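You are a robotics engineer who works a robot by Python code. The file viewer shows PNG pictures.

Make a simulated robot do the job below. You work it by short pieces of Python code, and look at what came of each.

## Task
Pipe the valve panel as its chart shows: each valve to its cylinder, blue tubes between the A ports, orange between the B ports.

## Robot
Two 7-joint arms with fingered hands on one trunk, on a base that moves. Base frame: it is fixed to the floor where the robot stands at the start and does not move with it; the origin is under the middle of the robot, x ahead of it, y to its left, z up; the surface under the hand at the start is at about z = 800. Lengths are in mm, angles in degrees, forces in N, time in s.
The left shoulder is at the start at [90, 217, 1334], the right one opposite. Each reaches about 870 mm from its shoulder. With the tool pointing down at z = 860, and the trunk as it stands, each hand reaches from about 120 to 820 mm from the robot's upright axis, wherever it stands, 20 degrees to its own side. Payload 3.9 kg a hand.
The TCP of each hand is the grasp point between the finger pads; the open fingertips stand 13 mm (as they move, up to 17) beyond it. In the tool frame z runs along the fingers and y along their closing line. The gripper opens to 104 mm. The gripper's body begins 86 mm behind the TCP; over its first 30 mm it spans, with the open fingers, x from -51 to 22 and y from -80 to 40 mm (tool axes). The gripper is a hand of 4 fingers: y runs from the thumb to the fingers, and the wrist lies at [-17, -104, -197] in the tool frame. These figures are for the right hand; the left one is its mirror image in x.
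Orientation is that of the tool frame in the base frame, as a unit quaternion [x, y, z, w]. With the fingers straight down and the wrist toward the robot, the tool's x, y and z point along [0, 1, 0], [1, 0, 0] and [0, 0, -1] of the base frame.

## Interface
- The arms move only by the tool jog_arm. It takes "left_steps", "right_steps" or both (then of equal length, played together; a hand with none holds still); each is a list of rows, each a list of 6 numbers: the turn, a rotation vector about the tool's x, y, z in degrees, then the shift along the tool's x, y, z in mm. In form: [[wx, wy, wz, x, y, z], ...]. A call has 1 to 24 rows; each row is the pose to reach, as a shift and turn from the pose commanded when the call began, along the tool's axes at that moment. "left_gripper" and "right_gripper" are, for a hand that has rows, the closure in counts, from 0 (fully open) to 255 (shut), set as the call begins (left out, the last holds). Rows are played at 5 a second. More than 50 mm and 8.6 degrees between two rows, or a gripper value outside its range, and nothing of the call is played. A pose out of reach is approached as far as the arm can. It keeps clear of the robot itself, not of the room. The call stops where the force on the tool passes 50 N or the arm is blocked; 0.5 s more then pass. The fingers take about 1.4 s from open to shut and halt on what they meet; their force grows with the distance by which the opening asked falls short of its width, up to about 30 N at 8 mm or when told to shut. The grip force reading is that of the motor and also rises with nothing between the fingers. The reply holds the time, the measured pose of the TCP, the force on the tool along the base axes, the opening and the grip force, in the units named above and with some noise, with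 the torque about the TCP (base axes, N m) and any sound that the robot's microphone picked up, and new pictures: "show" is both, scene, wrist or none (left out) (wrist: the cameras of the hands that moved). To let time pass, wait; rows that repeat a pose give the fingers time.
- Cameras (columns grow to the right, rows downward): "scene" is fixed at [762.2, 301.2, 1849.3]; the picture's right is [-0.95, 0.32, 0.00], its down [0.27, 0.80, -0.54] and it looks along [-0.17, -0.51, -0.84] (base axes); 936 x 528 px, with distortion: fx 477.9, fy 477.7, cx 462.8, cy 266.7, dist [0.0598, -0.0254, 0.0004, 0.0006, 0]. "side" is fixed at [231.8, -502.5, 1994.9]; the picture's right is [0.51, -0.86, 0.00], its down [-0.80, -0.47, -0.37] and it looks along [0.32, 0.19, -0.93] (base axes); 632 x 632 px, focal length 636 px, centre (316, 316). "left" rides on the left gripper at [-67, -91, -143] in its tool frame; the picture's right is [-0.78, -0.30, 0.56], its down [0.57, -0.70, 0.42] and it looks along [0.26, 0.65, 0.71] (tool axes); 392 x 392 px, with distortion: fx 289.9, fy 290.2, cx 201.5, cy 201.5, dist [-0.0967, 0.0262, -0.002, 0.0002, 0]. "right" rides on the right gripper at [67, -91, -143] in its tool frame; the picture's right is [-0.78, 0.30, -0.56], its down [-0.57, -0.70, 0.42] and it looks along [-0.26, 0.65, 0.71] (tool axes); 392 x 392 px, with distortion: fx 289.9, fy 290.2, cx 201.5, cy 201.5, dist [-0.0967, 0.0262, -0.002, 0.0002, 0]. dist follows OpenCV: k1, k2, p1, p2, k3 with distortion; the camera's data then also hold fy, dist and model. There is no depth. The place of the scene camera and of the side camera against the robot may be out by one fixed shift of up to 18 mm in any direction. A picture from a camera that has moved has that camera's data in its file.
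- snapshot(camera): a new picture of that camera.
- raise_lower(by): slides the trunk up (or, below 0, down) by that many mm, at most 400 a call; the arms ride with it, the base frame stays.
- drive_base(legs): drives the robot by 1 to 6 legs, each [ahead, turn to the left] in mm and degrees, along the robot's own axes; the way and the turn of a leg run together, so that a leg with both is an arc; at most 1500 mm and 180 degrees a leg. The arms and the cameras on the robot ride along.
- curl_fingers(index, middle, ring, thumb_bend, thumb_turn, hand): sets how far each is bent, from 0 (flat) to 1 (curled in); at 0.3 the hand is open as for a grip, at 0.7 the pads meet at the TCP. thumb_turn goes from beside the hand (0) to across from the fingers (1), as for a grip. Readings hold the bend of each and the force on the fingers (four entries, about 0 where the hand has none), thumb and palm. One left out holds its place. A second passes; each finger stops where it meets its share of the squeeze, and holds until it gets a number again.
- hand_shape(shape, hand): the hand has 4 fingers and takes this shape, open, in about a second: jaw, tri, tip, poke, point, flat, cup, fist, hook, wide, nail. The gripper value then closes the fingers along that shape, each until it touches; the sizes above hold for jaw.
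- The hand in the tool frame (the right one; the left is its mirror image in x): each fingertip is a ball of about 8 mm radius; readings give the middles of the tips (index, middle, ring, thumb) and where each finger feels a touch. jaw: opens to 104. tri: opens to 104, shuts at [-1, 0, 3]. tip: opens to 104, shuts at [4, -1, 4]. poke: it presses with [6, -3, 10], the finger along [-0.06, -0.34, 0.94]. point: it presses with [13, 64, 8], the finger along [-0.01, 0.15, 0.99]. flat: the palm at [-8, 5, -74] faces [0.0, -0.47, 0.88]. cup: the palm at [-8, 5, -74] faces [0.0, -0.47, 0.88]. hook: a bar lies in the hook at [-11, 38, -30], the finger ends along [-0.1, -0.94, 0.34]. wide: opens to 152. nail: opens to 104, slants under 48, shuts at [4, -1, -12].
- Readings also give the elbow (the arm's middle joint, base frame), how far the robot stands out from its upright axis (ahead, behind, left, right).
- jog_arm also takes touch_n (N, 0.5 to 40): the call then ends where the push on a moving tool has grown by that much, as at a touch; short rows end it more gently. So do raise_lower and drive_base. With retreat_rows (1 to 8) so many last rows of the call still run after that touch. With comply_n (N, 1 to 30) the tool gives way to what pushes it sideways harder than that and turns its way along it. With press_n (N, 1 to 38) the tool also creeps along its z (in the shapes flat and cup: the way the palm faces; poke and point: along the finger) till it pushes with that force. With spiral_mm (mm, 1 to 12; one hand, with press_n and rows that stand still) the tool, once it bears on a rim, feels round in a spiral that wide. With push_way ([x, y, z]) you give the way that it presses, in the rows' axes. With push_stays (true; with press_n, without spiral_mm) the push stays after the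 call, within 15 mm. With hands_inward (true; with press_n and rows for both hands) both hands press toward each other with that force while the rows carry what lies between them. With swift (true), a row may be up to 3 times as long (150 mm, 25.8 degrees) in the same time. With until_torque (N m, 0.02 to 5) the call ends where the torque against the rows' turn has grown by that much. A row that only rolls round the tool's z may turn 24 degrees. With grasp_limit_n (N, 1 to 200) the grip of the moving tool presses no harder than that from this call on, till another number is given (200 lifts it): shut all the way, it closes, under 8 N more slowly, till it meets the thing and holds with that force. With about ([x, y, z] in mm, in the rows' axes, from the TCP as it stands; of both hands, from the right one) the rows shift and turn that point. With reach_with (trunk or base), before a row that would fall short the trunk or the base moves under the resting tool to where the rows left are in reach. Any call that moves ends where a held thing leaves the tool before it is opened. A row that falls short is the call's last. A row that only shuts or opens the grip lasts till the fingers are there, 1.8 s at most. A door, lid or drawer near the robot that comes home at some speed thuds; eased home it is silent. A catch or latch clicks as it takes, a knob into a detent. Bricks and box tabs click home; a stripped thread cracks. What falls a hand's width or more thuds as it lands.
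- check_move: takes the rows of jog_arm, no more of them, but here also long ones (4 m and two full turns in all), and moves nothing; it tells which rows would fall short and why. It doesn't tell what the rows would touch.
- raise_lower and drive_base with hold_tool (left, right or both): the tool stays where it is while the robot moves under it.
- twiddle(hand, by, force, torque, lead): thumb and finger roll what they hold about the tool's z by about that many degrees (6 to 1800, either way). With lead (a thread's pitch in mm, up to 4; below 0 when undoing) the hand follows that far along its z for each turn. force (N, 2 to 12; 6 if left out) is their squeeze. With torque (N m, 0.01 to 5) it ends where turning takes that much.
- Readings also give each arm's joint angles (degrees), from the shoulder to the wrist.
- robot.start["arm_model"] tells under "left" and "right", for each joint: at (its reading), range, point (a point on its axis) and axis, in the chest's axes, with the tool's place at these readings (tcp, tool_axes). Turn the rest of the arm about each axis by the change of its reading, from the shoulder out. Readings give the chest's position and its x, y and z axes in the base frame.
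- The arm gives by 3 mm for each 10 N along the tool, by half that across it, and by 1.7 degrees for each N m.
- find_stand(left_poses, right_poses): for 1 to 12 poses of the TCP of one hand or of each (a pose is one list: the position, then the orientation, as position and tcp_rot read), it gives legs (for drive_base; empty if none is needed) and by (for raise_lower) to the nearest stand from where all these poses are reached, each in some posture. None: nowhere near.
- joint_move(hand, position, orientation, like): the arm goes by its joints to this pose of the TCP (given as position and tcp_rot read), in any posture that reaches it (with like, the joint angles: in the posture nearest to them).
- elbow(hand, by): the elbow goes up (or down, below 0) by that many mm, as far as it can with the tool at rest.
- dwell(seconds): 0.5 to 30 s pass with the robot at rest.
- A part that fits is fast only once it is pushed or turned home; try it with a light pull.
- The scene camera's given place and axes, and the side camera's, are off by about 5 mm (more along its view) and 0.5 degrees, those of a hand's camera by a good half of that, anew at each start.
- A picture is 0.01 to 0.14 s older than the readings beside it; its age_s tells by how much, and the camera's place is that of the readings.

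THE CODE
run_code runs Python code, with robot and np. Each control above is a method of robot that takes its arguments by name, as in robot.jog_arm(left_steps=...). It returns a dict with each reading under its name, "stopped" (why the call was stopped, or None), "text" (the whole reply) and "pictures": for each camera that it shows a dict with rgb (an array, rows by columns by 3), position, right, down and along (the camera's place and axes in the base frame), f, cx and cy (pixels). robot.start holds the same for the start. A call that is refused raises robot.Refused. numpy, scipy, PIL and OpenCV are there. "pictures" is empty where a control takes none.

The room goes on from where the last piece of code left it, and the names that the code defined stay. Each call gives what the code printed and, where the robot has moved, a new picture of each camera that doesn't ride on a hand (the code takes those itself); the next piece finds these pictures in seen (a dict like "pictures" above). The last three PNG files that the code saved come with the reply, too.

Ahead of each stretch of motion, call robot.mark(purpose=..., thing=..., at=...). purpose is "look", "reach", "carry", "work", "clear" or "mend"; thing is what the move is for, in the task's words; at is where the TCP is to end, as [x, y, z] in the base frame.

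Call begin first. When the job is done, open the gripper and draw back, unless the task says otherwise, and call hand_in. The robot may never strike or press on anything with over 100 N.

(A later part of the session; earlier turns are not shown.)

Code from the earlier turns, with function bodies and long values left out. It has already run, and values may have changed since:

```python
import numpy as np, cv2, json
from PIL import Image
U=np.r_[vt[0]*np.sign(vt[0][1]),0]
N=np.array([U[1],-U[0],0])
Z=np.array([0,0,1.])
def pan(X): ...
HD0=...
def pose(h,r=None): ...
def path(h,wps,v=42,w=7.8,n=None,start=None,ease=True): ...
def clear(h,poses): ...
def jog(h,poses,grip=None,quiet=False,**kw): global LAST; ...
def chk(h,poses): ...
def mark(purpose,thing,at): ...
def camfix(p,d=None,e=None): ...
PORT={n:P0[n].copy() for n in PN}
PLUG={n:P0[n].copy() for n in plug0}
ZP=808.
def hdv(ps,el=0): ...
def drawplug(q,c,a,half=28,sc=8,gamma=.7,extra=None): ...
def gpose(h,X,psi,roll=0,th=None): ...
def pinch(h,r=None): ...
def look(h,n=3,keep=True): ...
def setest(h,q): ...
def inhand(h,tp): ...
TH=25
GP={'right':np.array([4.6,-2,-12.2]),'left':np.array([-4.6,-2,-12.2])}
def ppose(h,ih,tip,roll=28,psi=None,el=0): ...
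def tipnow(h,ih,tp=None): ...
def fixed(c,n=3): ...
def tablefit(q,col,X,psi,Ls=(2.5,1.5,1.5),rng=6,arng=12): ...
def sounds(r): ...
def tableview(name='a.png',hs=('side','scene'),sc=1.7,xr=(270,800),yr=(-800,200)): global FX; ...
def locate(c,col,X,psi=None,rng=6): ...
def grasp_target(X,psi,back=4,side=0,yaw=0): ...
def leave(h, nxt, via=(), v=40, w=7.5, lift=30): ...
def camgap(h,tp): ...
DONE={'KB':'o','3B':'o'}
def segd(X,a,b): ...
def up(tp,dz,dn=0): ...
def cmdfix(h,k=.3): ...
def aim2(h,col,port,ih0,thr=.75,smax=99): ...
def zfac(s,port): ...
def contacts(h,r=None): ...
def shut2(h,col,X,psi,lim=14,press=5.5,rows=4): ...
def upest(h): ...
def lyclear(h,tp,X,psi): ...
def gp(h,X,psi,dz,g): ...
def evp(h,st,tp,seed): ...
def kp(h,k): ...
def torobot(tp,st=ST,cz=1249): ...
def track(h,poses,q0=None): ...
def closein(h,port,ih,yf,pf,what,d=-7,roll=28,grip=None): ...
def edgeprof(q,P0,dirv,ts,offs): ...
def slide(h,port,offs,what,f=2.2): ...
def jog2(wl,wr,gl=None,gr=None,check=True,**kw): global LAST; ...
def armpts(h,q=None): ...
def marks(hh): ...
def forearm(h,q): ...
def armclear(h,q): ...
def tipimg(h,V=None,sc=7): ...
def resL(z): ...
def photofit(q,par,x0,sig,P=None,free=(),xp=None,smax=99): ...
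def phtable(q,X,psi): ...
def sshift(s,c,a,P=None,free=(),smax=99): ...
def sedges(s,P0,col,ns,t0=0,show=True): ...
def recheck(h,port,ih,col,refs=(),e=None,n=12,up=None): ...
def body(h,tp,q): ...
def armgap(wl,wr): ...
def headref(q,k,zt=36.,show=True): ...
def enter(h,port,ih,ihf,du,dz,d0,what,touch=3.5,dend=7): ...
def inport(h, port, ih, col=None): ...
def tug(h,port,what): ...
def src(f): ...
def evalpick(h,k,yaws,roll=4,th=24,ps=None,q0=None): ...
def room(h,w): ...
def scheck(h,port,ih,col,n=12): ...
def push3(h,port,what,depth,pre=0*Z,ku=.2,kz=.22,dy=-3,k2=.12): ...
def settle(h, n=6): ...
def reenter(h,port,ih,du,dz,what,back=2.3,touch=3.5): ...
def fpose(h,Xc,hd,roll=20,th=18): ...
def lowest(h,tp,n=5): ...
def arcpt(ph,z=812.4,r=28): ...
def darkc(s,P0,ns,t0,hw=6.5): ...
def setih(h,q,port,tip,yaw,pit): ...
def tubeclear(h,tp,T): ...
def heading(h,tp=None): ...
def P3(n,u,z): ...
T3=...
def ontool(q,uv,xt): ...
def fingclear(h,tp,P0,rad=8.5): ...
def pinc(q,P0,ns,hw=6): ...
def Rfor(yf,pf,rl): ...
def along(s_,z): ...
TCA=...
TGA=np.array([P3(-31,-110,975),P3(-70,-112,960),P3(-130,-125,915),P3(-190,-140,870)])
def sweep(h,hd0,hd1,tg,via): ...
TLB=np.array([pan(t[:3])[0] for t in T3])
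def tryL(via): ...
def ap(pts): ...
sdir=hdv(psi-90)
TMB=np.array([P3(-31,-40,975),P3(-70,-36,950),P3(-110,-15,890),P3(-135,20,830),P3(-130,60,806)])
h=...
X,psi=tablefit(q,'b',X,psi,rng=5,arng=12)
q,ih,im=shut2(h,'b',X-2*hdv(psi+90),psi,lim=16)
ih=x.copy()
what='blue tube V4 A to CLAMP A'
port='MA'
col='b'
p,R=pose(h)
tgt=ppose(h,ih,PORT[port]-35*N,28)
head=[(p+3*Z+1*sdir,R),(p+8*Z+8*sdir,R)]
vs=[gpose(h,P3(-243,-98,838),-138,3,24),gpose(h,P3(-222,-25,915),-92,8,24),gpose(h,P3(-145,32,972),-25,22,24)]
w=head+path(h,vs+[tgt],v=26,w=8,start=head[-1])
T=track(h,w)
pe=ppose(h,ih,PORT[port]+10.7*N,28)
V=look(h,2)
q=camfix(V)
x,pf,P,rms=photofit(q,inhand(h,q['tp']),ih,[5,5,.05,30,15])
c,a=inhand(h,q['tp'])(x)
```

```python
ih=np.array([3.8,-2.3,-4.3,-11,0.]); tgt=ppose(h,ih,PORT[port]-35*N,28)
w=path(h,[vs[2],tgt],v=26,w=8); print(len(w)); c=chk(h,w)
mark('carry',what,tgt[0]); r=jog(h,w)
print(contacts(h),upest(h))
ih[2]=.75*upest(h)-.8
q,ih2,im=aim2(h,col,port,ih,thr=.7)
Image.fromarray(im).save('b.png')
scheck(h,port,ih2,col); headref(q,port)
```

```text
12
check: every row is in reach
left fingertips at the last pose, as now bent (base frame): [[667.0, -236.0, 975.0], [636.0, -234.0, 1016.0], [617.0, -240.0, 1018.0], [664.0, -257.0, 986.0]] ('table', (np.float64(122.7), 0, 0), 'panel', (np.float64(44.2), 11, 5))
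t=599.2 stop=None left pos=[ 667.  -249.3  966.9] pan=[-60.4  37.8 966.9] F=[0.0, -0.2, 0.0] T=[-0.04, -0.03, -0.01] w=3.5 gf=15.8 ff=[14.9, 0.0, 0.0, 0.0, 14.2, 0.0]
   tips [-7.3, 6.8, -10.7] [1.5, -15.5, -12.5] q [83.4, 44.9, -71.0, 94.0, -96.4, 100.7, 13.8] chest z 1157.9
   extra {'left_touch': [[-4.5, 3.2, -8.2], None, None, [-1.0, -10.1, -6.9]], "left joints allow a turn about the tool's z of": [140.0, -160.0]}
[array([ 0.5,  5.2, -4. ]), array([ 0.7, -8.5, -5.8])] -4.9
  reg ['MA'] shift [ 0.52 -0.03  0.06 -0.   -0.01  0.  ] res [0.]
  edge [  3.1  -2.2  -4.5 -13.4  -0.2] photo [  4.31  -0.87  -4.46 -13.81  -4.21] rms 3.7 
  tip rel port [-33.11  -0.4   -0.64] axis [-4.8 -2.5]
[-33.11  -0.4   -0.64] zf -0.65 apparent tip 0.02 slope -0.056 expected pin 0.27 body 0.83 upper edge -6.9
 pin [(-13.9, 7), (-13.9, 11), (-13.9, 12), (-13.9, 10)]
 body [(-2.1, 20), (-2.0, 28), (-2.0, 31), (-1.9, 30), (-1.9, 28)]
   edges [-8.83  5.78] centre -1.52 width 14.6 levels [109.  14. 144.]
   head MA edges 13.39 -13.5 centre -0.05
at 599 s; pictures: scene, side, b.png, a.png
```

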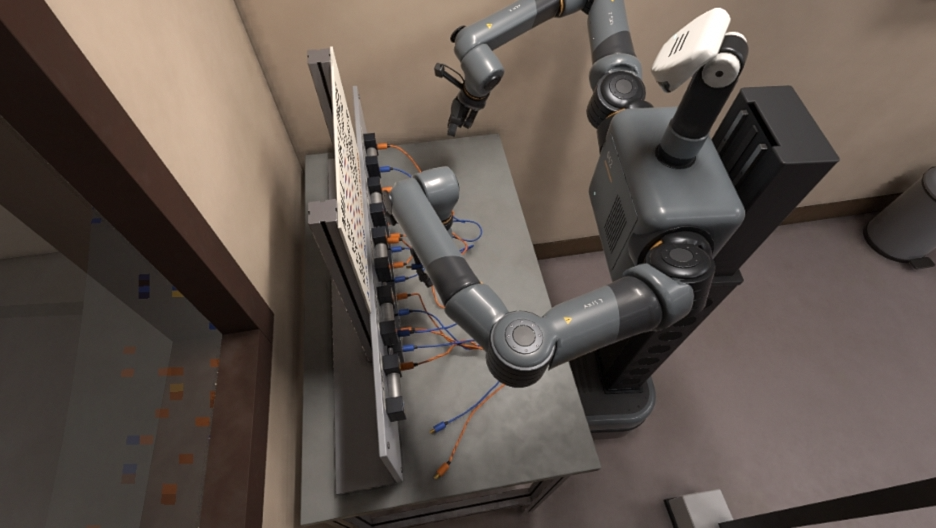

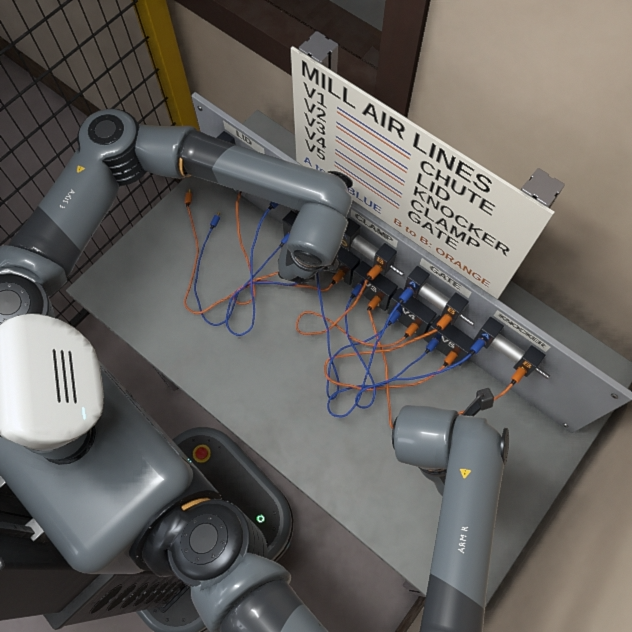

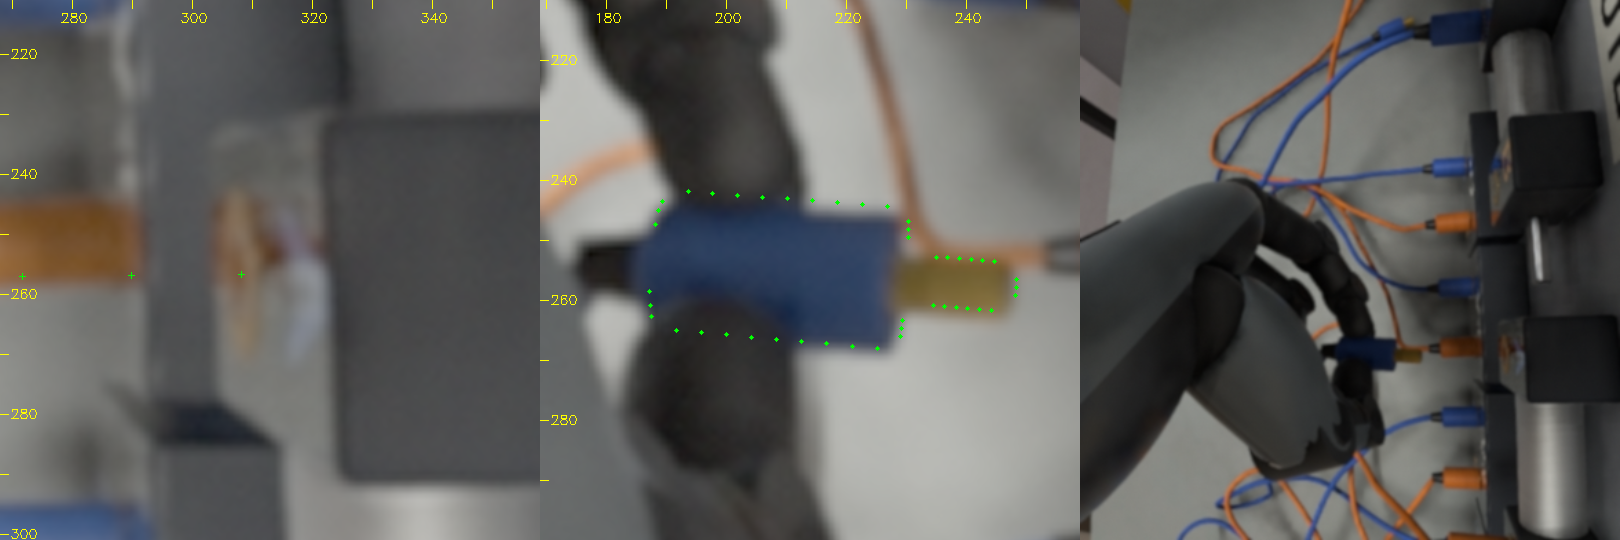

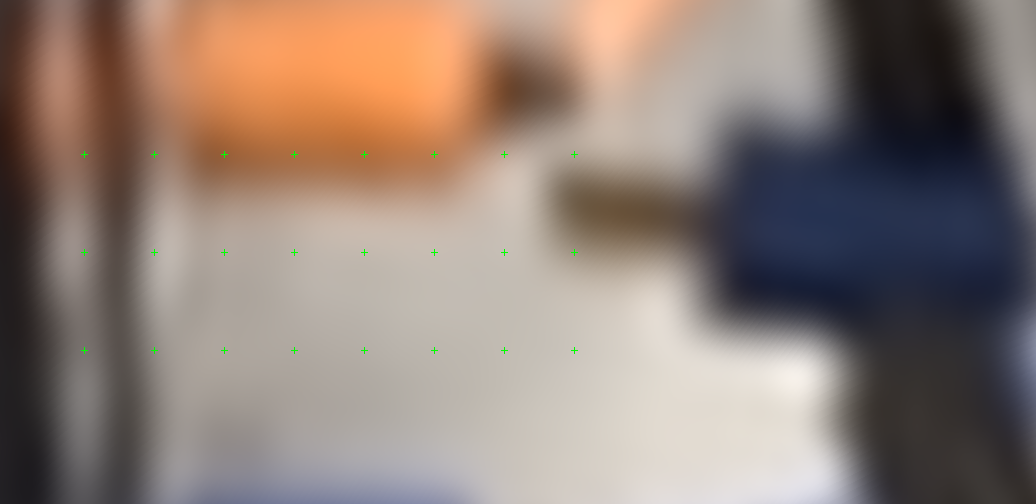

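```python
s=fixed('scene',16)
print('pin',darkc(s,PORT[port],-33.1-np.array([1.5,3,4.5,6,7.5]),-3))
for d in (12.5,14,16,18,20): sedges(s,PORT[port],'b',-33.1-np.array([d-.5,d,d+.5]),t0=-1.5)
for k,c in (('MB','o'),('CA','b'),('2B','o'),('2A','b')):
    print(k,round(zfac(s,k)[0],2)); sedges(s,PORT[k],c,np.array([-8.,-11,-14,-17]))
i0=ih2.copy(); 
for up_ in (-4.4,-2,0):
    i0[2]=up_
    for pit in (0,6):
        i0[4]=pit
        x,pf,P,rms=photofit(q,inhand(h,q['tp']),i0,[5,5,.05,30,.3]); t_,a_=tipnow(h,x); rl=(pan(t_)-pan(PORT[port]))[0]
        print(x.round(1),round(rms,2),rl.round(2),np.degrees([a_@U,a_@Z]).round(1),'apparent pin, body',[round(float(rl[1]-.65*rl[2]-d*(a_@U-.65*a_@Z)),2) for d in(4.5,14.5)])
```

```text
pin [(-34.6, -2.85, 47), (-36.1, -2.81, 69), (-37.6, -2.72, 78), (-39.1, -2.61, 81), (-40.6, -2.52, 85)]
   edges [-8.26  5.35] centre -1.45 width 13.6 levels [111.  24. 143.]
   edges [-9.32  5.76] centre -1.78 width 15.1 levels [109.  18. 144.]
   edges [-9.45  5.88] centre -1.79 width 15.3 levels [111.  17. 145.]
   edges [-8.91  6.  ] centre -1.46 width 14.9 levels [ 98.  16. 145.]
   edges [-8.67  6.17] centre -1.25 width 14.8 levels [ 51.  16. 122.]
MB -0.74
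   edges [-11.12  10.67] centre -0.23 width 21.8 levels [65. 43. 97.]
CA -0.47
   edges [-4.73  7.28] centre 1.28 width 12.0 levels [52. 18. 63.]
2B -0.57
   edges [-7.58  7.07] centre -0.25 width 14.6 levels [71. 15. 71.]
2A -0.53
   edges [-8.19  8.65] centre 0.23 width 16.8 levels [71. 33. 50.]
[  4.6  -1.4  -4.4 -12.8  -1.3] 4.48 [-32.66   0.1    0.49] [-2.6 -0.4] apparent pin, body [-0.04, 0.37]
[  5.   -0.8  -4.4 -16.9   1.8] 4.61 [-32.52  -0.15   1.96] [-4.8  4.2] apparent pin, body [-0.84, 0.48]
[  4.9  -1.7  -2.  -16.6  -0.2] 4.45 [-32.37  -0.14   3.81] [-5.4  2.3] apparent pin, body [-2.06, -0.86]
[  4.8  -1.5  -2.  -17.4   0.9] 4.48 [-32.54  -0.04   4.21] [-5.7  3.6] apparent pin, body [-2.15, -0.75]
[  5.6   0.6   0.  -19.2  -1. ] 6.7 [-32.21   1.89   4.64] [-8.1  2.8] apparent pin, body [-0.34, 1.39]
[ 5.8 -0.5  0.  -9.3 -0.7] 6.47 [-31.64   4.43   3.42] [ 0.7 -1.5] apparent pin, body [2.07, 1.78]
at 599 s; pictures: none, as the robot has not moved
```

```python
ih3=setih(h,q,port,(-33.1,-0.2,4.2),-3.6,2.0); print(ih3.round(2))
ihf=closein(h,port,ih3,max(ih3[3]+2,-11.5),ih3[4],what)
x,rel_,qc=recheck(h,port,ih3,col)
s=fixed('scene',16); print('pin',darkc(s,PORT[port],rel_[0]-np.array([1.5,3,4.5,6,7.5]),0))
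```

```text
[  3.95  -2.51  -1.88 -14.79   0.38]
  at home ('cam n max', np.float64(34.2), 'z', np.float64(1144.0), np.float64(1175.0), 'u', np.float64(46.0)) ('table', (np.float64(157.7), 0, 1), 'panel', (np.float64(-1.7), 0, 5))
t=600.4 stop=None left pos=[ 690.6 -254.6  963.6] pan=[-36.3  36.2 963.6] F=[0.3, -0.3, 0.3] T=[-0.01, 0.04, 0.0] w=3.5 gf=15.6 ff=[14.9, 0.1, 0.1, 0.0, 14.3, 0.1]
   tips [-7.3, 6.8, -10.7] [2.1, -15.6, -12.7] q [83.5, 43.4, -71.5, 88.4, -97.2, 99.8, 10.7] chest z 1157.9
   extra {'left_touch': [[-3.7, 3.1, -8.6], None, None, [-0.6, -10.2, -7.4]], "left joints allow a turn about the tool's z of": [290.0, -170.0]}
   [array([-0.3,  4.9, -4. ]), array([ 0.1, -8.7, -5.5])]
  in hand [  3.73  -2.33  -1.88 -15.79  -4.44] 4.2 tip [-9.19 -2.06 -1.74] axis [-5.7 -2. ] contacts up -4.8
   head MA edges 12.8 -14.08 centre -0.64
   edges [-7.11  8.1 ] centre 0.5 width 15.2 levels [175.  15.  87.]
  du -1.12 scene pin [(-11.0, 5), (-10.8, 6), (-10.9, 6), (-11.3, 5)] expected pin 0.35 body 1.12 upper edge -6.61 zf -0.65
pin [(-10.7, -0.23, 28), (-12.2, -0.18, 37), (-13.7, 0.1, 41), (-15.2, 0.42, 45), (-16.7, 0.63, 47)]
at 600 s; pictures: scene, side, a.png
```

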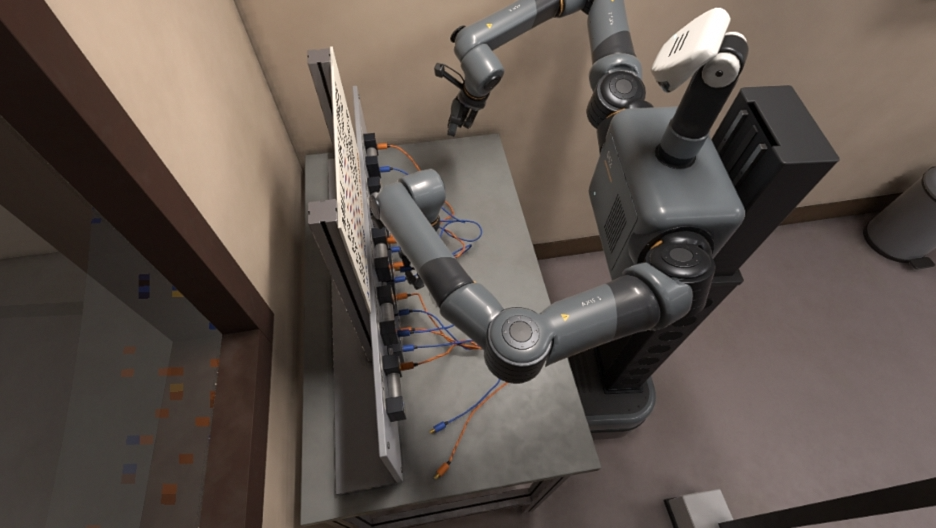

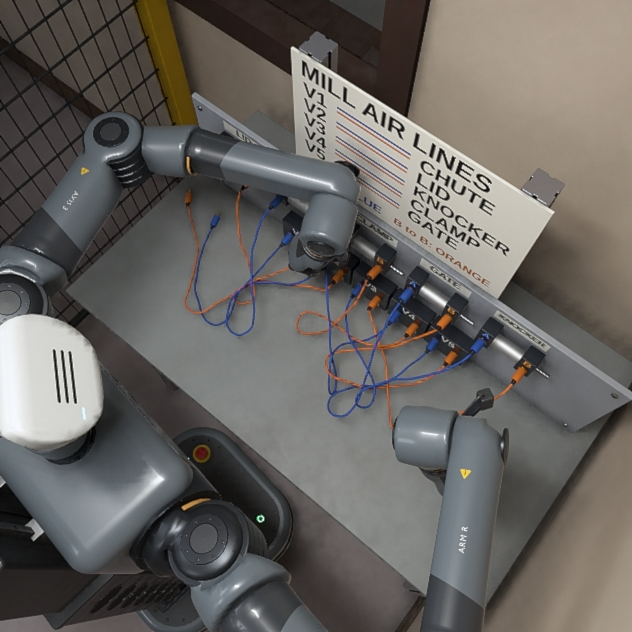

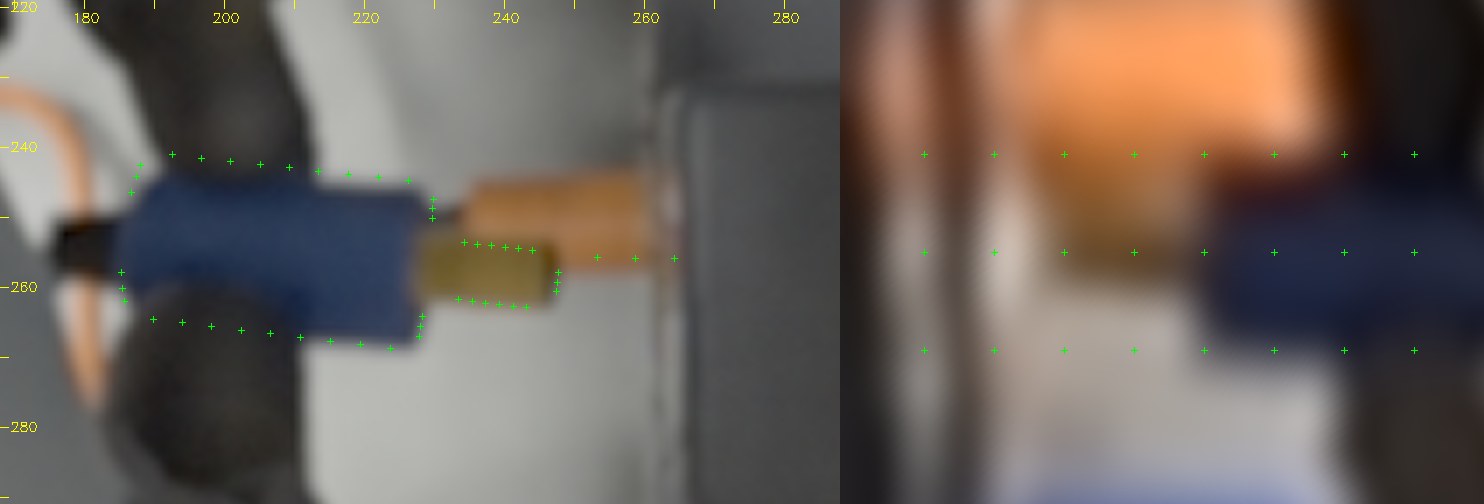

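```python
ih4=ih3.copy(); ih4[3]=-13.5
r=enter(h,port,ih4,ihf,-0.7,-0.3,-9.2,what)
x2,rel2,qc=inport(h,port,ih4,col); headref(qc,port)
```

```text
t=602.9 stop=stopped in row 10 (left hand): the force on the tool changed by as much as was asked; the commanded pose now lies on the row's line, as far along as the tool got left pos=[ 703.3 -254.9  964.9] pan=[-23.7  37.8 964.9] F=[-0.6, -1.3, -0.6] T=[-0.02, 0.03, 0.0] w=3.1 gf=16.4 ff=[14.8, 0.1, 0.0, 0.1, 14.2, 0.1]
   tips [-7.3, 6.8, -10.7] [2.1, -13.9, -12.2] q [83.8, 42.9, -71.6, 85.8, -97.5, 99.5, 8.7] chest z 1157.9
   extra {'left_touch': [[-3.8, 3.2, -7.5], None, None, [-1.4, -9.3, -7.9]], "left joints allow a turn about the tool's z of": [290.0, -170.0], 'stopped in row 10 (left hand)': "the force on the tool changed by as much as was asked; the commanded pose now lies on the row's line, as far along as the tool got"}
   F n,u,z [-0.4 -1.4 -0.6] moment about tip n,u,z [-37.  15.  36.] []
   [array([ 0.2,  5.1, -4.9]), array([ 0.4, -7.7, -4.8])]
  in hand [  4.5  -1.9  -1.9 -20.   -0.3] 5.4 tip [ 3.5 -1.4  1.6] axis [-7.3  3.7] 25.5
   edges [-7.23  7.99] centre 0.38 width 15.2 levels [163.  14.  72.]
   upper edge if in line -7.7
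   head MA edges 11.57 -14.12 centre -1.27
at 603 s; pictures: scene, side, a.png
```

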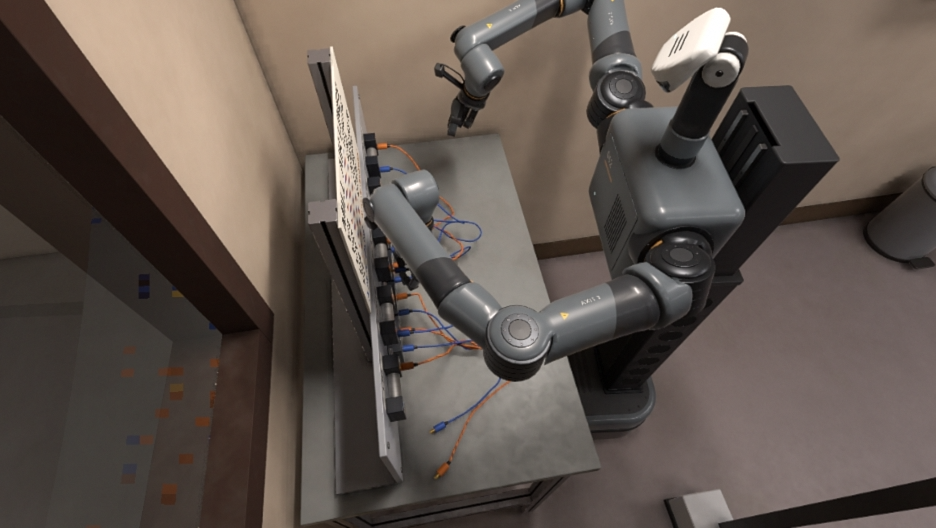

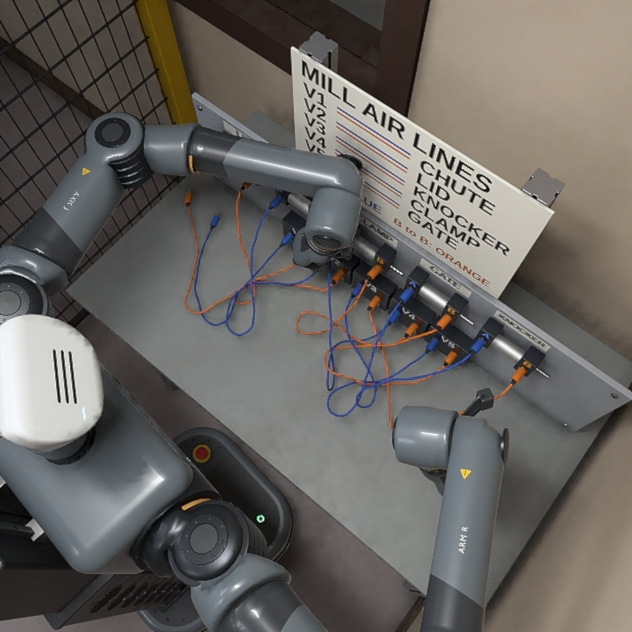

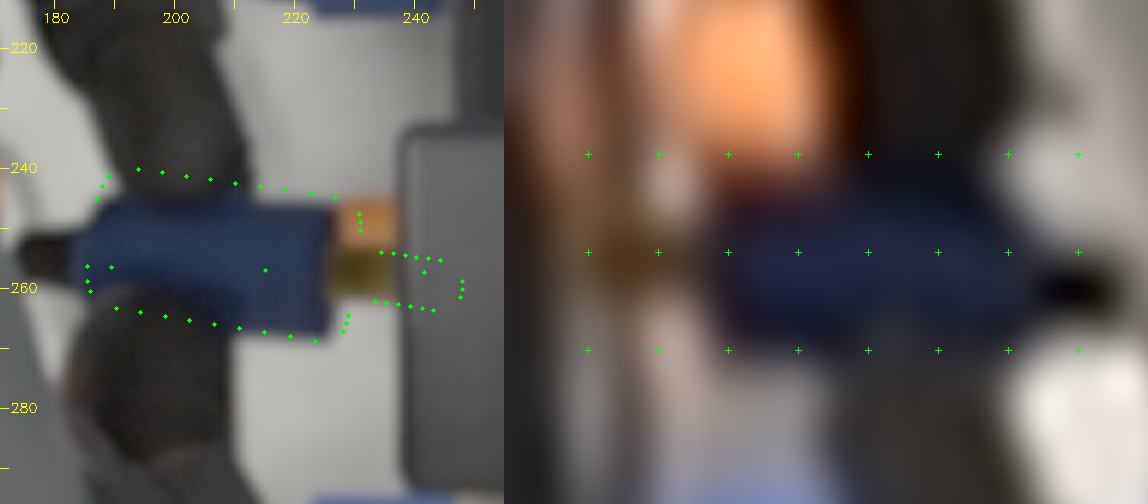

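```python
r=push3(h,port,what,2.4,pre=-1.2*U+.4*Z,ku=.17,kz=.2,k2=.08)
print(sounds(r))
x2,rel2,qc=inport(h,port,ih4,col)
```

```text
t 604.6 None [-18.5  35.6 965.8] [26.7, 0.0, 0.0, 0.0, 24.5, 0.0] 1.0
   F n,u,z [-8.1  1.  -2.1] moment about tip n,u,z [ 18. -34.   1.] []
   [array([ 1.1,  4.8, -3.8]), array([-0.4, -6.7, -5.8])] 31.9
  t 606.2 None [-11.7  35.  966.3] [30.4, 0.0, 0.0, 0.0, 25.7, 0.0] 1.0
   F n,u,z [-13.8   2.9  -2.1] moment about tip n,u,z [ -4.  20. -78.] ['heard: snap']
   [array([ 0.9,  5.6, -4.1]), array([-2.5, -6.2, -6.7])] 38.4
['heard: snap']
  in hand [  4.7  -0.4  -1.9 -14.6   0.7] 0.6 tip [15.2  0.7  2.3] axis [0.9 1.6] 38.6
   edges [-7.32  9.35] centre 1.02 width 16.7 levels [43. 17. 36.]
   upper edge if in line -7.7
at 606 s; pictures: scene, side, a.png
```

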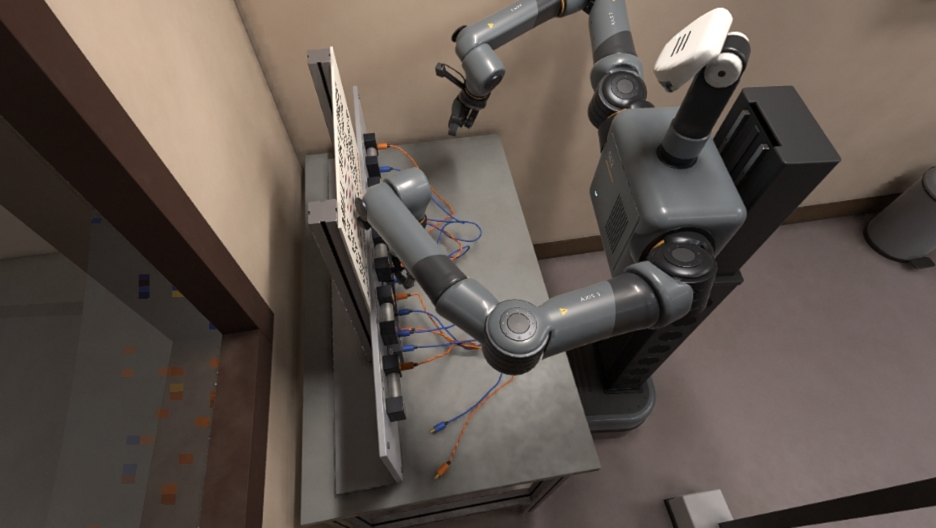

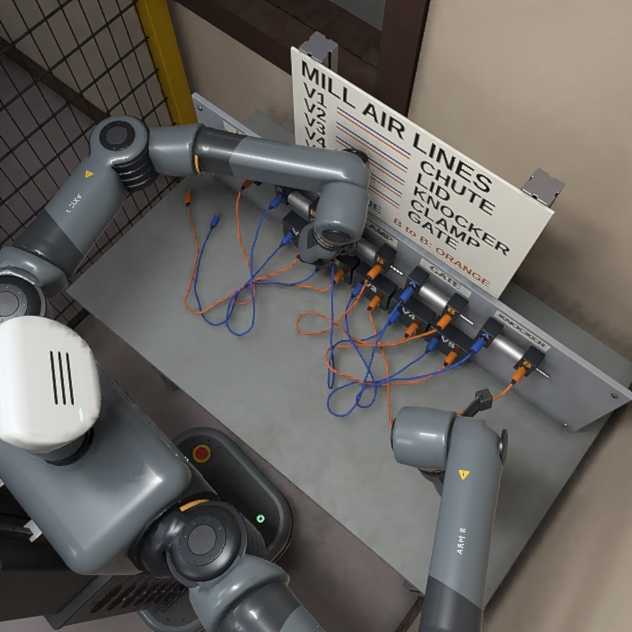

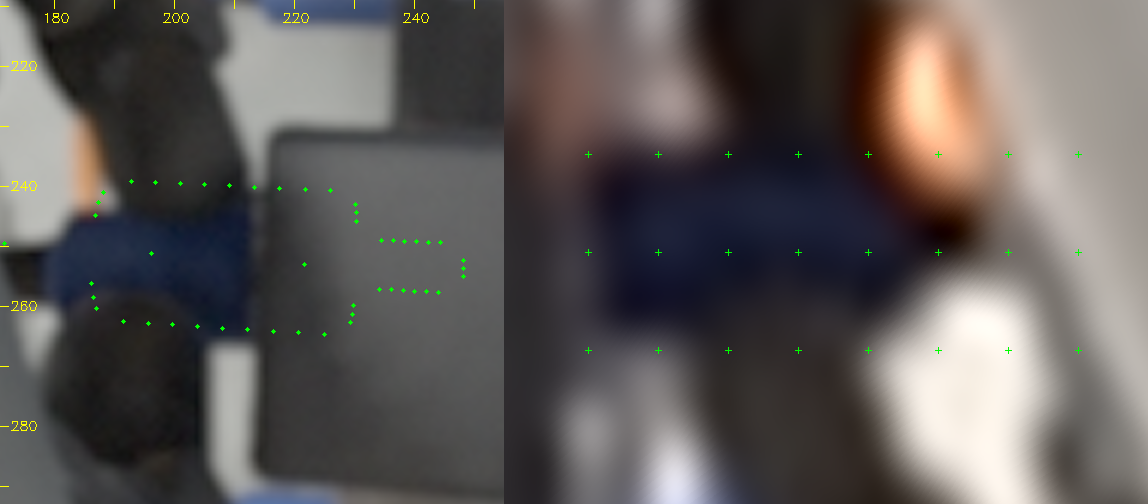

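```python
F=tug(h,port,'the plug in CLAMP A')
if F[0]>2: DONE['MA']='b'
tableview('a.png',sc=2.4,xr=(470,800),yr=(-230,190))
for k,c,X0,p0 in (('O1a','o',(734,128),29),('B1a','b',(715,47),10)):
    X,psi=locate('side',c,np.r_[X0,ZP],p0,rng=10); X2,psi2=locate('scene',c,X,psi,rng=6)
    PLUG[k]=(X+X2)/2; HD0[k]=(psi+psi2)/2
print(PLUG['O1a'],HD0['O1a'],PLUG['B1a'],HD0['B1a'])
```

```text
pull [3.9 0.9 3.1] [] [array([ 1.1,  5.3, -3.6]), array([-0.1, -6. , -6.4])]
  plug [734.2  127.64  27.63] pan [-51. 421.] [41]
  plug [734.63 127.88  28.39] pan [-51. 421.] [45]
  plug [717.09  46.43  11.4 ] pan [-56. 338.] [37]
  plug [716.98  46.9    9.51] pan [-56. 338.] [44]
[734.41285364 127.75953039 808.3982322 ] 28.009041055853395 [717.0354271   46.66810116 808.3982322 ] 10.456202420346276
at 607 s; pictures: scene, side, a.png
```

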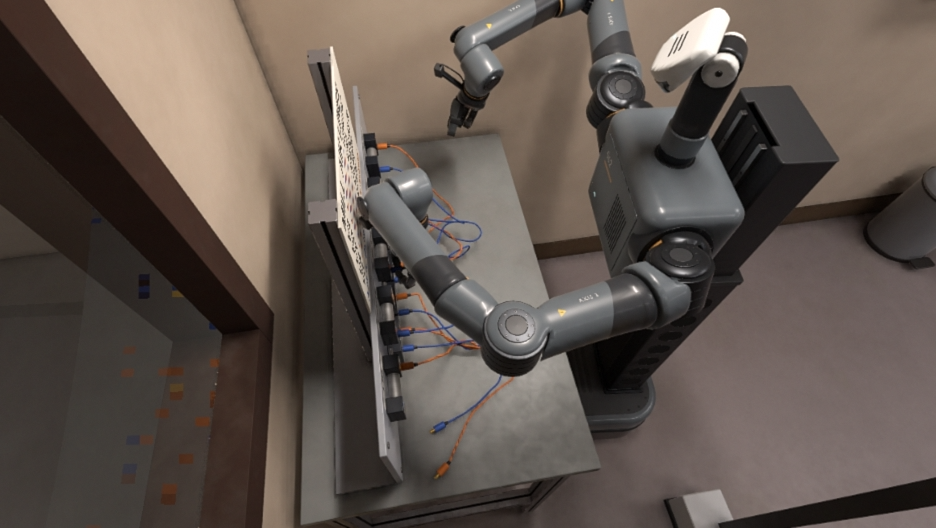

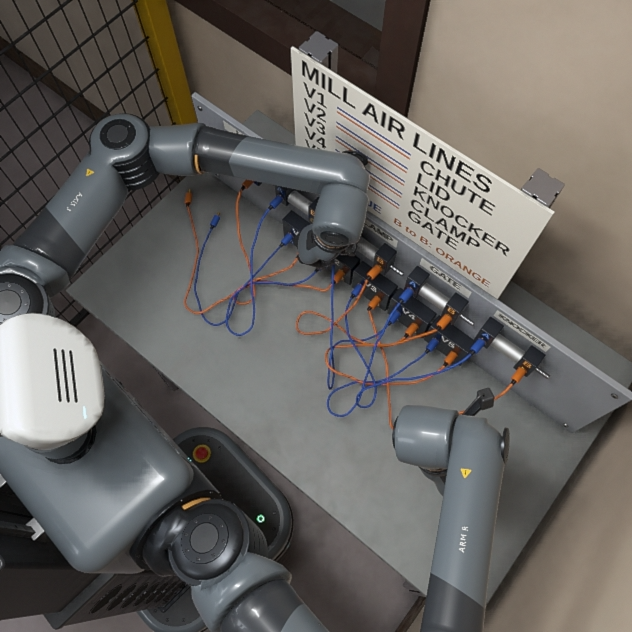

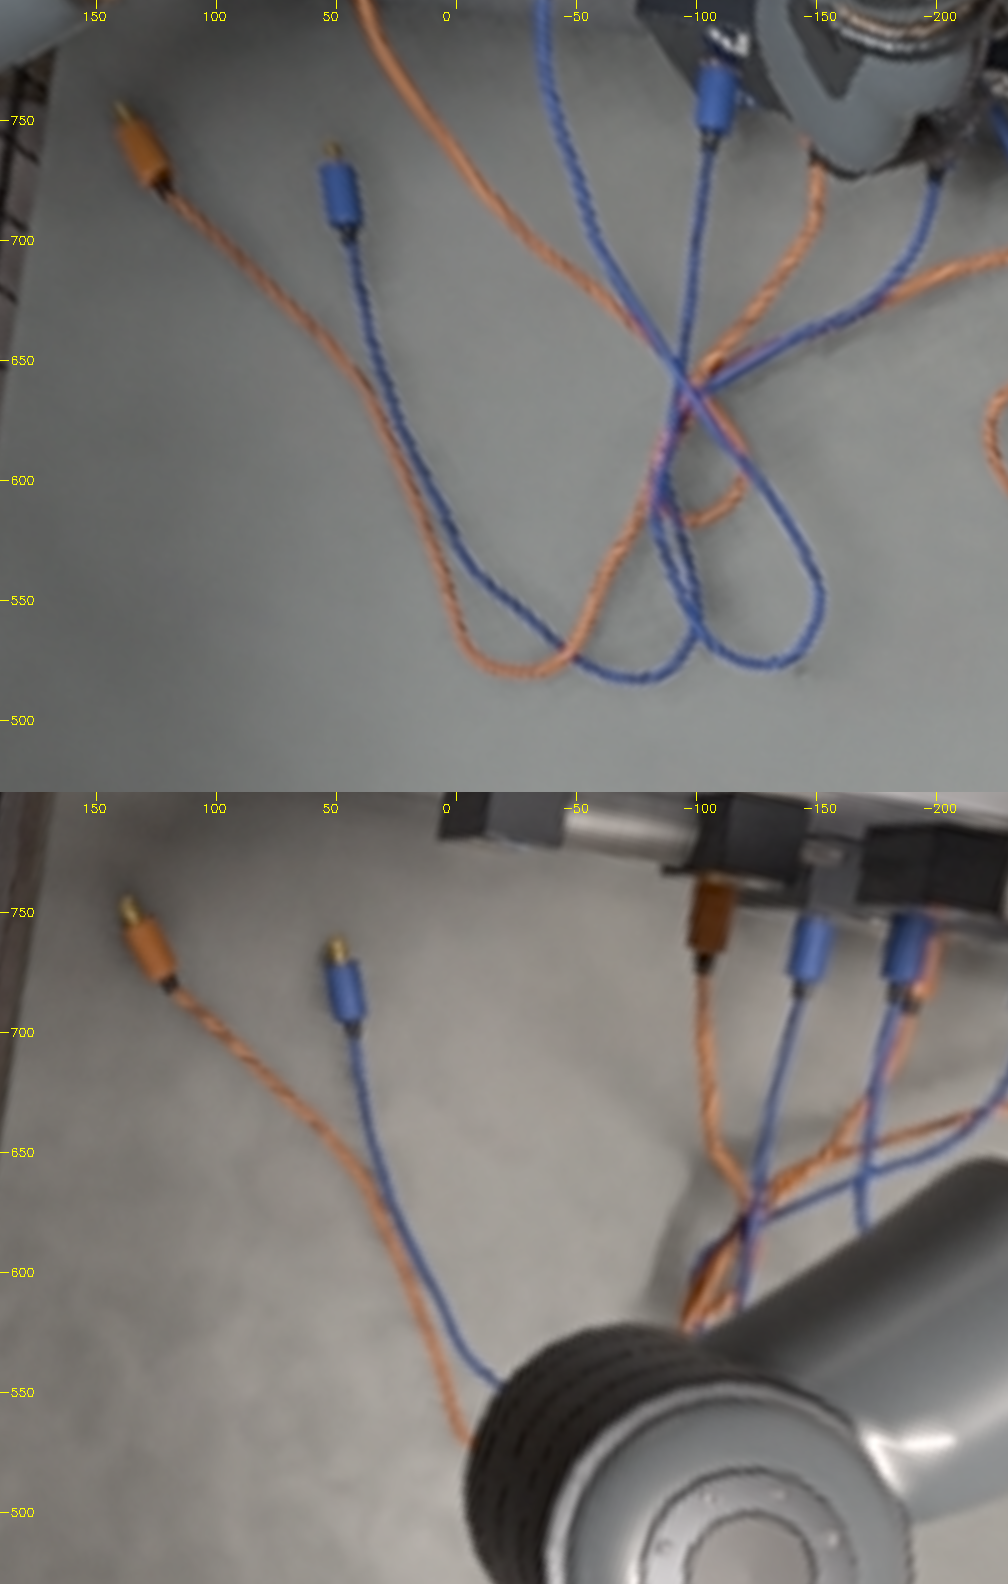

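```python
def campts(h,tp):
    p,R=tp; sg=1 if h=='right' else -1
    al=np.array([-.262*sg,.648,.714]); ri=np.array([-.776,.298*sg,-.556*sg]); dn=np.cross(al,ri)
    c=np.array([66.6*sg,-91,-142.6])-18*al
    return pan(p+np.array([c+a*9.5*ri+b*9.5*dn+d*13*al for a in(-1,0,1) for b in(-1,0,1) for d in(-1,0,1)])@R.T)
def camclear(h,tp):
    X=campts(h,tp); B={'heads':((0,-385,955),(30,355,1015)),'plate':((30,-440,800),(45,440,1055)),'LBplug':((-32,253,968),(0,267,982))}
    o={k:round(float(np.linalg.norm(np.maximum(0,np.maximum(np.array(lo)-X,X-np.array(hi))),axis=1).min())) for k,(lo,hi) in B.items()}
    o['LBtube']=round(float(np.min([segd(X,TLB[i],TLB[i+1]) for i in range(len(TLB)-1)])-2)); o['c']=X.mean(0).round().astype(int).tolist(); return o
q0=None
for k in ('O1a','B1a'):
    for hd in ((20,10,0) if k=='O1a' else (10,0,-10,-20)):
        for th,ro in ((24,2),(24,7),(32,2),(32,7)):
            tg=gp(h,PLUG[k],HD0[k],0,dict(back=5,side=0,yaw=hd-HD0[k],roll=ro,th=th))
            w=path(h,[gpose(h,P3(-100,250,1000),-10,10,24),up(tg,60,-40),tg]); t=track(h,w)[-1]
            print(k,hd,th,ro,camclear(h,tg),'hand',clear(h,[tg])[3][::2],'low',lowest(h,tg,4),'arm',armclear(h,t[5:]),'m',round(t[3]),'LB',tubeclear(h,tg,T3)[0])
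```

```text
O1a 20 24 2 {'heads': 0, 'plate': 10, 'LBplug': 72, 'LBtube': 85, 'c': [5, 356, 975]} hand (np.float64(-12.0), 19) low [(0, -1.9), (4, -0.2), (10, 3.0), (1, 3.1)] arm (-16, 'heads') m 23 LB (17, -8.9)
O1a 20 24 7 {'heads': 1, 'plate': 18, 'LBplug': 86, 'LBtube': 96, 'c': [-3, 369, 981]} hand (np.float64(0.1), 19) low [(0, -3.5), (1, 0.4), (10, 1.3), (4, 1.4)] arm (-8, 'heads') m 28 LB (17, 7.8)
O1a 20 32 2 {'heads': 1, 'plate': 31, 'LBplug': 60, 'LBtube': 68, 'c': [-16, 345, 976]} hand (np.float64(2.5), 19) low [(10, -3.8), (0, -1.9), (4, -0.2), (11, 0.7)] arm (0, 'heads') m 23 LB (17, -6.7)
O1a 20 32 7 {'heads': 8, 'plate': 38, 'LBplug': 74, 'LBtube': 82, 'c': [-23, 358, 983]} hand (np.float64(9.9), 19) low [(10, -5.4), (0, -3.6), (1, -0.4), (8, 1.1)] arm (8, 'heads') m 28 LB (17, 8.5)
O1a 10 24 2 {'heads': 0, 'plate': 24, 'LBplug': 63, 'LBtube': 72, 'c': [-7, 347, 975]} hand (np.float64(-6.2), 19) low [(0, -1.9), (4, -0.2), (10, 3.0), (1, 3.1)] arm (4, 'heads') m 26 LB (17, 8.2)
O1a 10 24 7 {'heads': 0, 'plate': 29, 'LBplug': 78, 'LBtube': 86, 'c': [-12, 361, 981]} hand (np.float64(-0.8), 19) low [(0, -3.5), (1, 0.4), (10, 1.3), (4, 1.4)] arm (10, 'heads') m 31 LB (17, 23.6)
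O1a 10 32 2 {'heads': 16, 'plate': 46, 'LBplug': 55, 'LBtube': 62, 'c': [-29, 339, 976]} hand (np.float64(16.2), 19) low [(10, -3.8), (0, -1.9), (4, -0.2), (11, 0.7)] arm (22, 'LB') m 27 LB (17, 15.4)
O1a 10 32 7 {'heads': 21, 'plate': 51, 'LBplug': 71, 'LBtube': 78, 'c': [-34, 353, 983]} hand (np.float64(21.2), 19) low [(10, -5.4), (0, -3.6), (1, -0.4), (8, 1.1)] arm (28, 'heads') m 32 LB (17, 29.0)
O1a 0 24 2 {'heads': 8, 'plate': 38, 'LBplug': 57, 'LBtube': 63, 'c': [-20, 339, 975]} hand (np.float64(7.3), 19) low [(0, -1.9), (4, -0.2), (10, 3.0), (1, 3.1)] arm (23, 'heads') m 31 LB (17, 27.6)
O1a 0 24 7 {'heads': 10, 'plate': 40, 'LBplug': 73, 'LBtube': 80, 'c': [-22, 354, 981]} hand (np.float64(9.7), 19) low [(0, -3.5), (1, 0.4), (10, 1.3), (4, 1.4)] arm (27, 'heads') m 36 LB (17, 41.7)
O1a 0 32 2 {'heads': 33, 'plate': 63, 'LBplug': 54, 'LBtube': 60, 'c': [-43, 336, 976]} hand (np.float64(30.7), 19) low [(10, -3.8), (0, -1.9), (4, -0.2), (11, 0.7)] arm (40, 'LB') m 32 LB (17, 39.1)
O1a 0 32 7 {'heads': 35, 'plate': 65, 'LBplug': 70, 'LBtube': 77, 'c': [-45, 351, 983]} hand (np.float64(33.1), 19) low [(10, -5.4), (0, -3.6), (1, -0.4), (8, 1.1)] arm (46, 'heads') m 35 LB (17, 51.2)
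B1a 10 24 2 {'heads': 0, 'plate': 29, 'LBplug': 0, 'LBtube': 8, 'c': [-13, 265, 975]} hand (np.float64(-0.7), 19) low [(0, -1.9), (4, -0.2), (10, 3.0), (1, 3.1)] arm (-14, 'LB') m 19 LB (16, -12.4)
B1a 10 24 7 {'heads': 4, 'plate': 34, 'LBplug': 2, 'LBtube': 10, 'c': [-17, 279, 981]} hand (np.float64(4.2), 19) low [(0, -3.5), (1, 0.4), (10, 1.3), (4, 1.4)] arm (-6, 'LB') m 24 LB (16, -2.6)
B1a 10 32 2 {'heads': 22, 'plate': 52, 'LBplug': 0, 'LBtube': 1, 'c': [-34, 258, 976]} hand (np.float64(21.8), 19) low [(10, -3.8), (0, -1.9), (4, -0.2), (11, 0.7)] arm (1, 'LB') m 19 LB (18, -9.6)
B1a 10 32 7 {'heads': 27, 'plate': 57, 'LBplug': 0, 'LBtube': 6, 'c': [-39, 272, 983]} hand (np.float64(26.7), 19) low [(10, -5.4), (0, -3.6), (1, -0.4), (8, 1.1)] arm (1, 'LB') m 23 LB (16, 4.3)
B1a 0 24 2 {'heads': 13, 'plate': 43, 'LBplug': 0, 'LBtube': 1, 'c': [-26, 258, 975]} hand (np.float64(12.9), 19) low [(0, -1.9), (4, -0.2), (10, 3.0), (1, 3.1)] arm (-1, 'LB') m 22 LB (18, -7.0)
B1a 0 24 7 {'heads': 16, 'plate': 46, 'LBplug': 0, 'LBtube': 4, 'c': [-28, 273, 981]} hand (np.float64(15.2), 19) low [(0, -3.5), (1, 0.4), (10, 1.3), (4, 1.4)] arm (6, 'LB') m 27 LB (19, 3.0)
B1a 0 32 2 {'heads': 38, 'plate': 68, 'LBplug': 7, 'LBtube': 2, 'c': [-48, 254, 976]} hand (np.float64(36.3), 19) low [(10, -3.8), (0, -1.9), (4, -0.2), (11, 0.7)] arm (16, 'LB') m 22 LB (18, -7.8)
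B1a 0 32 7 {'heads': 40, 'plate': 70, 'LBplug': 9, 'LBtube': 6, 'c': [-51, 269, 983]} hand (np.float64(38.6), 19) low [(10, -5.4), (0, -3.6), (1, -0.4), (8, 1.1)] arm (19, 'LB') m 28 LB (18, 6.2)
B1a -10 24 2 {'heads': 28, 'plate': 58, 'LBplug': 0, 'LBtube': 3, 'c': [-40, 253, 975]} hand (np.float64(27.5), 19) low [(0, -1.9), (4, -0.2), (10, 3.0), (1, 3.1)] arm (16, 'LB') m 26 LB (18, -12.0)
B1a -10 24 7 {'heads': 27, 'plate': 57, 'LBplug': 0, 'LBtube': -1, 'c': [-40, 268, 981]} hand (np.float64(27.2), 19) low [(0, -3.5), (1, 0.4), (10, 1.3), (4, 1.4)] arm (21, 'LB') m 32 LB (18, 0.7)
B1a -10 32 2 {'heads': 52, 'plate': 82, 'LBplug': 20, 'LBtube': 2, 'c': [-63, 254, 976]} hand (np.float64(50.4), 18) low [(10, -3.8), (0, -1.9), (4, -0.2), (11, 0.7)] arm (34, 'LB') m 27 LB (18, 1.5)
B1a -10 32 7 {'heads': 51, 'plate': 81, 'LBplug': 21, 'LBtube': 12, 'c': [-62, 268, 983]} hand (np.float64(50.1), 18) low [(10, -5.4), (0, -3.6), (1, -0.4), (8, 1.1)] arm (36, 'LB') m 31 LB (18, 12.2)
B1a -20 24 2 {'heads': 42, 'plate': 72, 'LBplug': 10, 'LBtube': 2, 'c': [-55, 251, 975]} hand (np.float64(42.1), 18) low [(0, -1.9), (4, -0.2), (10, 3.0), (1, 3.1)] arm (33, 'LB') m 31 LB (18, -6.7)
B1a -20 24 7 {'heads': 39, 'plate': 69, 'LBplug': 8, 'LBtube': 4, 'c': [-52, 265, 981]} hand (np.float64(39.3), 18) low [(0, -3.5), (1, 0.4), (10, 1.3), (4, 1.4)] arm (36, 'LB') m 31 LB (18, 2.5)
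B1a -20 32 2 {'heads': 64, 'plate': 94, 'LBplug': 32, 'LBtube': 11, 'c': [-77, 255, 976]} hand (np.float64(64.0), 18) low [(10, -3.8), (0, -1.9), (4, -0.2), (11, 0.7)] arm (52, 'LB') m 24 LB (18, 12.2)
B1a -20 32 7 {'heads': 61, 'plate': 91, 'LBplug': 32, 'LBtube': 20, 'c': [-74, 270, 983]} hand (np.float64(61.2), 18) low [(10, -5.4), (0, -3.6), (1, -0.4), (8, 1.1)] arm (52, 'LB') m 27 LB (18, 20.7)
at 607 s; pictures: none, as the robot has not moved
```

```python
print(TH)
X,psi=PLUG['O1a'],HD0['O1a']
g=dict(back=4.5,side=0,yaw=8-psi,roll=3,th=29)
tg=gp(h,X,psi,15,g)
vs=[gpose(h,P3(-75,120,1018),-5,22,24),gpose(h,P3(-88,300,1005),-10,12,25),gpose(h,P3(-85,415,920),-2,6,28),up(tg,28,-6)]
w=leave(h,[tg],via=vs,v=44)
T=track(h,w); print(len(w),T[:,3].round().astype(int).tolist(),T[:,4].max().round(1)); print('arm',[armclear(h,t[5:]) for t in T]); print('hand',[int(clear(h,[x_])[3][0]) for x_ in w])
print('LB',[int(tubeclear(h,x_,T3)[0][1]) for x_ in w],'\nCA',[int(tubeclear(h,x_,TCA)[0][1]) for x_ in w],'\ncam',[min(v for k_,v in camclear(h,x_).items() if k_!='c') for x_ in w])
print(camclear(h,gp(h,X,psi,0,g)),lowest(h,gp(h,X,psi,0,g)),lyclear(h,gp(h,X,psi,2,g),X,psi))
print([pan(x_[0]+x_[1]@GP[h])[0].round().tolist() for x_ in w])
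```

```text
25
18 [15, 15, 14, 13, 12, 10, 10, 11, 12, 14, 17, 19, 19, 21, 25, 25, 26, 27] 0.0
arm [(9, 'chart'), (10, 'chart'), (15, 'chart'), (25, 'chart'), (45, 'chart'), (75, 'chart'), (92, 'chart'), (99, 'chart'), (106, 'chart'), (114, 'chart'), (131, 'chart'), (149, 'chart'), (149, 'fence'), (142, 'plate'), (107, 'heads'), (58, 'heads'), (28, 'heads'), (21, 'heads')]
hand [-5, -4, 3, 18, 35, 59, 69, 73, 76, 78, 79, 80, 80, 78, 72, 35, 14, 11]
LB [138, 138, 138, 139, 126, 107, 83, 60, 47, 49, 54, 64, 81, 103, 104, 62, 32, 23] 
CA [91, 91, 90, 90, 78, 63, 48, 46, 56, 73, 92, 116, 143, 165, 143, 102, 78, 72] 
cam [91, 92, 99, 116, 127, 145, 152, 153, 152, 149, 145, 136, 122, 105, 72, 33, 14, 11]
{'heads': 11, 'plate': 41, 'LBplug': 61, 'LBtube': 67, 'c': [-24, 344, 978]} [(0, -2.2), (10, -1.6), (4, 0.1), (1, 2.1), (11, 3.1)] (2.9, 4)
[[-14.0, 40.0, 978.0], [-15.0, 40.0, 979.0], [-21.0, 43.0, 986.0], [-31.0, 48.0, 1002.0], [-46.0, 66.0, 1008.0], [-68.0, 99.0, 1016.0], [-78.0, 138.0, 1018.0], [-82.0, 179.0, 1017.0], [-85.0, 219.0, 1014.0], [-87.0, 259.0, 1010.0], [-88.0, 299.0, 1005.0], [-90.0, 338.0, 993.0], [-91.0, 373.0, 973.0], [-90.0, 404.0, 946.0], [-82.0, 415.0, 909.0], [-67.0, 417.0, 871.0], [-58.0, 418.0, 839.0], [-55.0, 418.0, 823.0]]
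at 607 s; pictures: none, as the robot has not moved
```

```python
c=chk(h,w)
if c['text'].startswith('every row'):
    cmdfix(h); mark('reach','orange tube of V1 B: free plug',tg[0]); r=jog(h,w,grip=192)
    V=look(h,3); q=camfix(V); q['tp']=V['tcp']; setest(h,q)
    X,psi=tablefit(q,'o',X,psi,rng=5,arng=8)
    X,psi=phtable(q,X,psi)
    print('pinch off',(pinch(h)-grasp_target(X,psi,g['back'])[0]).round(1),heading(h),camclear(h,pose(h)))
    Image.fromarray(np.hstack([drawplug(q,X,hdv(psi),half=45,sc=8,gamma=.55),cv2.resize(q['rgb'],(720,720))])).save('a.png')
```

```text
check: every row is in reach
left fingertips at the last pose, as now bent (base frame): [[725.0, 136.0, 822.0], [690.0, 118.0, 856.0], [672.0, 109.0, 853.0], [722.0, 113.0, 822.0]] ('table', (np.float64(13.2), 17, 0), 'panel', (np.float64(-5.4), 0, 5))
t=611.3 stop=None left pos=[726.9 129.2 810.8] pan=[-58.9 421.  810.8] F=[0.1, 0.1, 0.4] T=[-0.04, 0.0, 0.01] w=26.2 gf=0.0 ff=[0.0, 0.1, 0.0, 0.1, 0.0, 0.0]
   tips [-9.5, 19.9, -11.5] [-0.1, -22.0, -13.3] q [63.0, 82.1, -86.3, 104.5, -123.4, 87.4, 0.7] chest z 1157.1
   extra {"left joints allow a turn about the tool's z of": [60.0, -160.0]}
  plug [733.59 126.38  28.14] pan [-52. 419.] [28]
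  photo [733.28 126.16  28.11] 1.2
pinch off [-3.7  5.2 15.3] 8.5 {'heads': 16, 'plate': 46, 'LBplug': 65, 'LBtube': 73, 'c': [-29, 347, 993]}
at 611 s; pictures: scene, side, a.png
```

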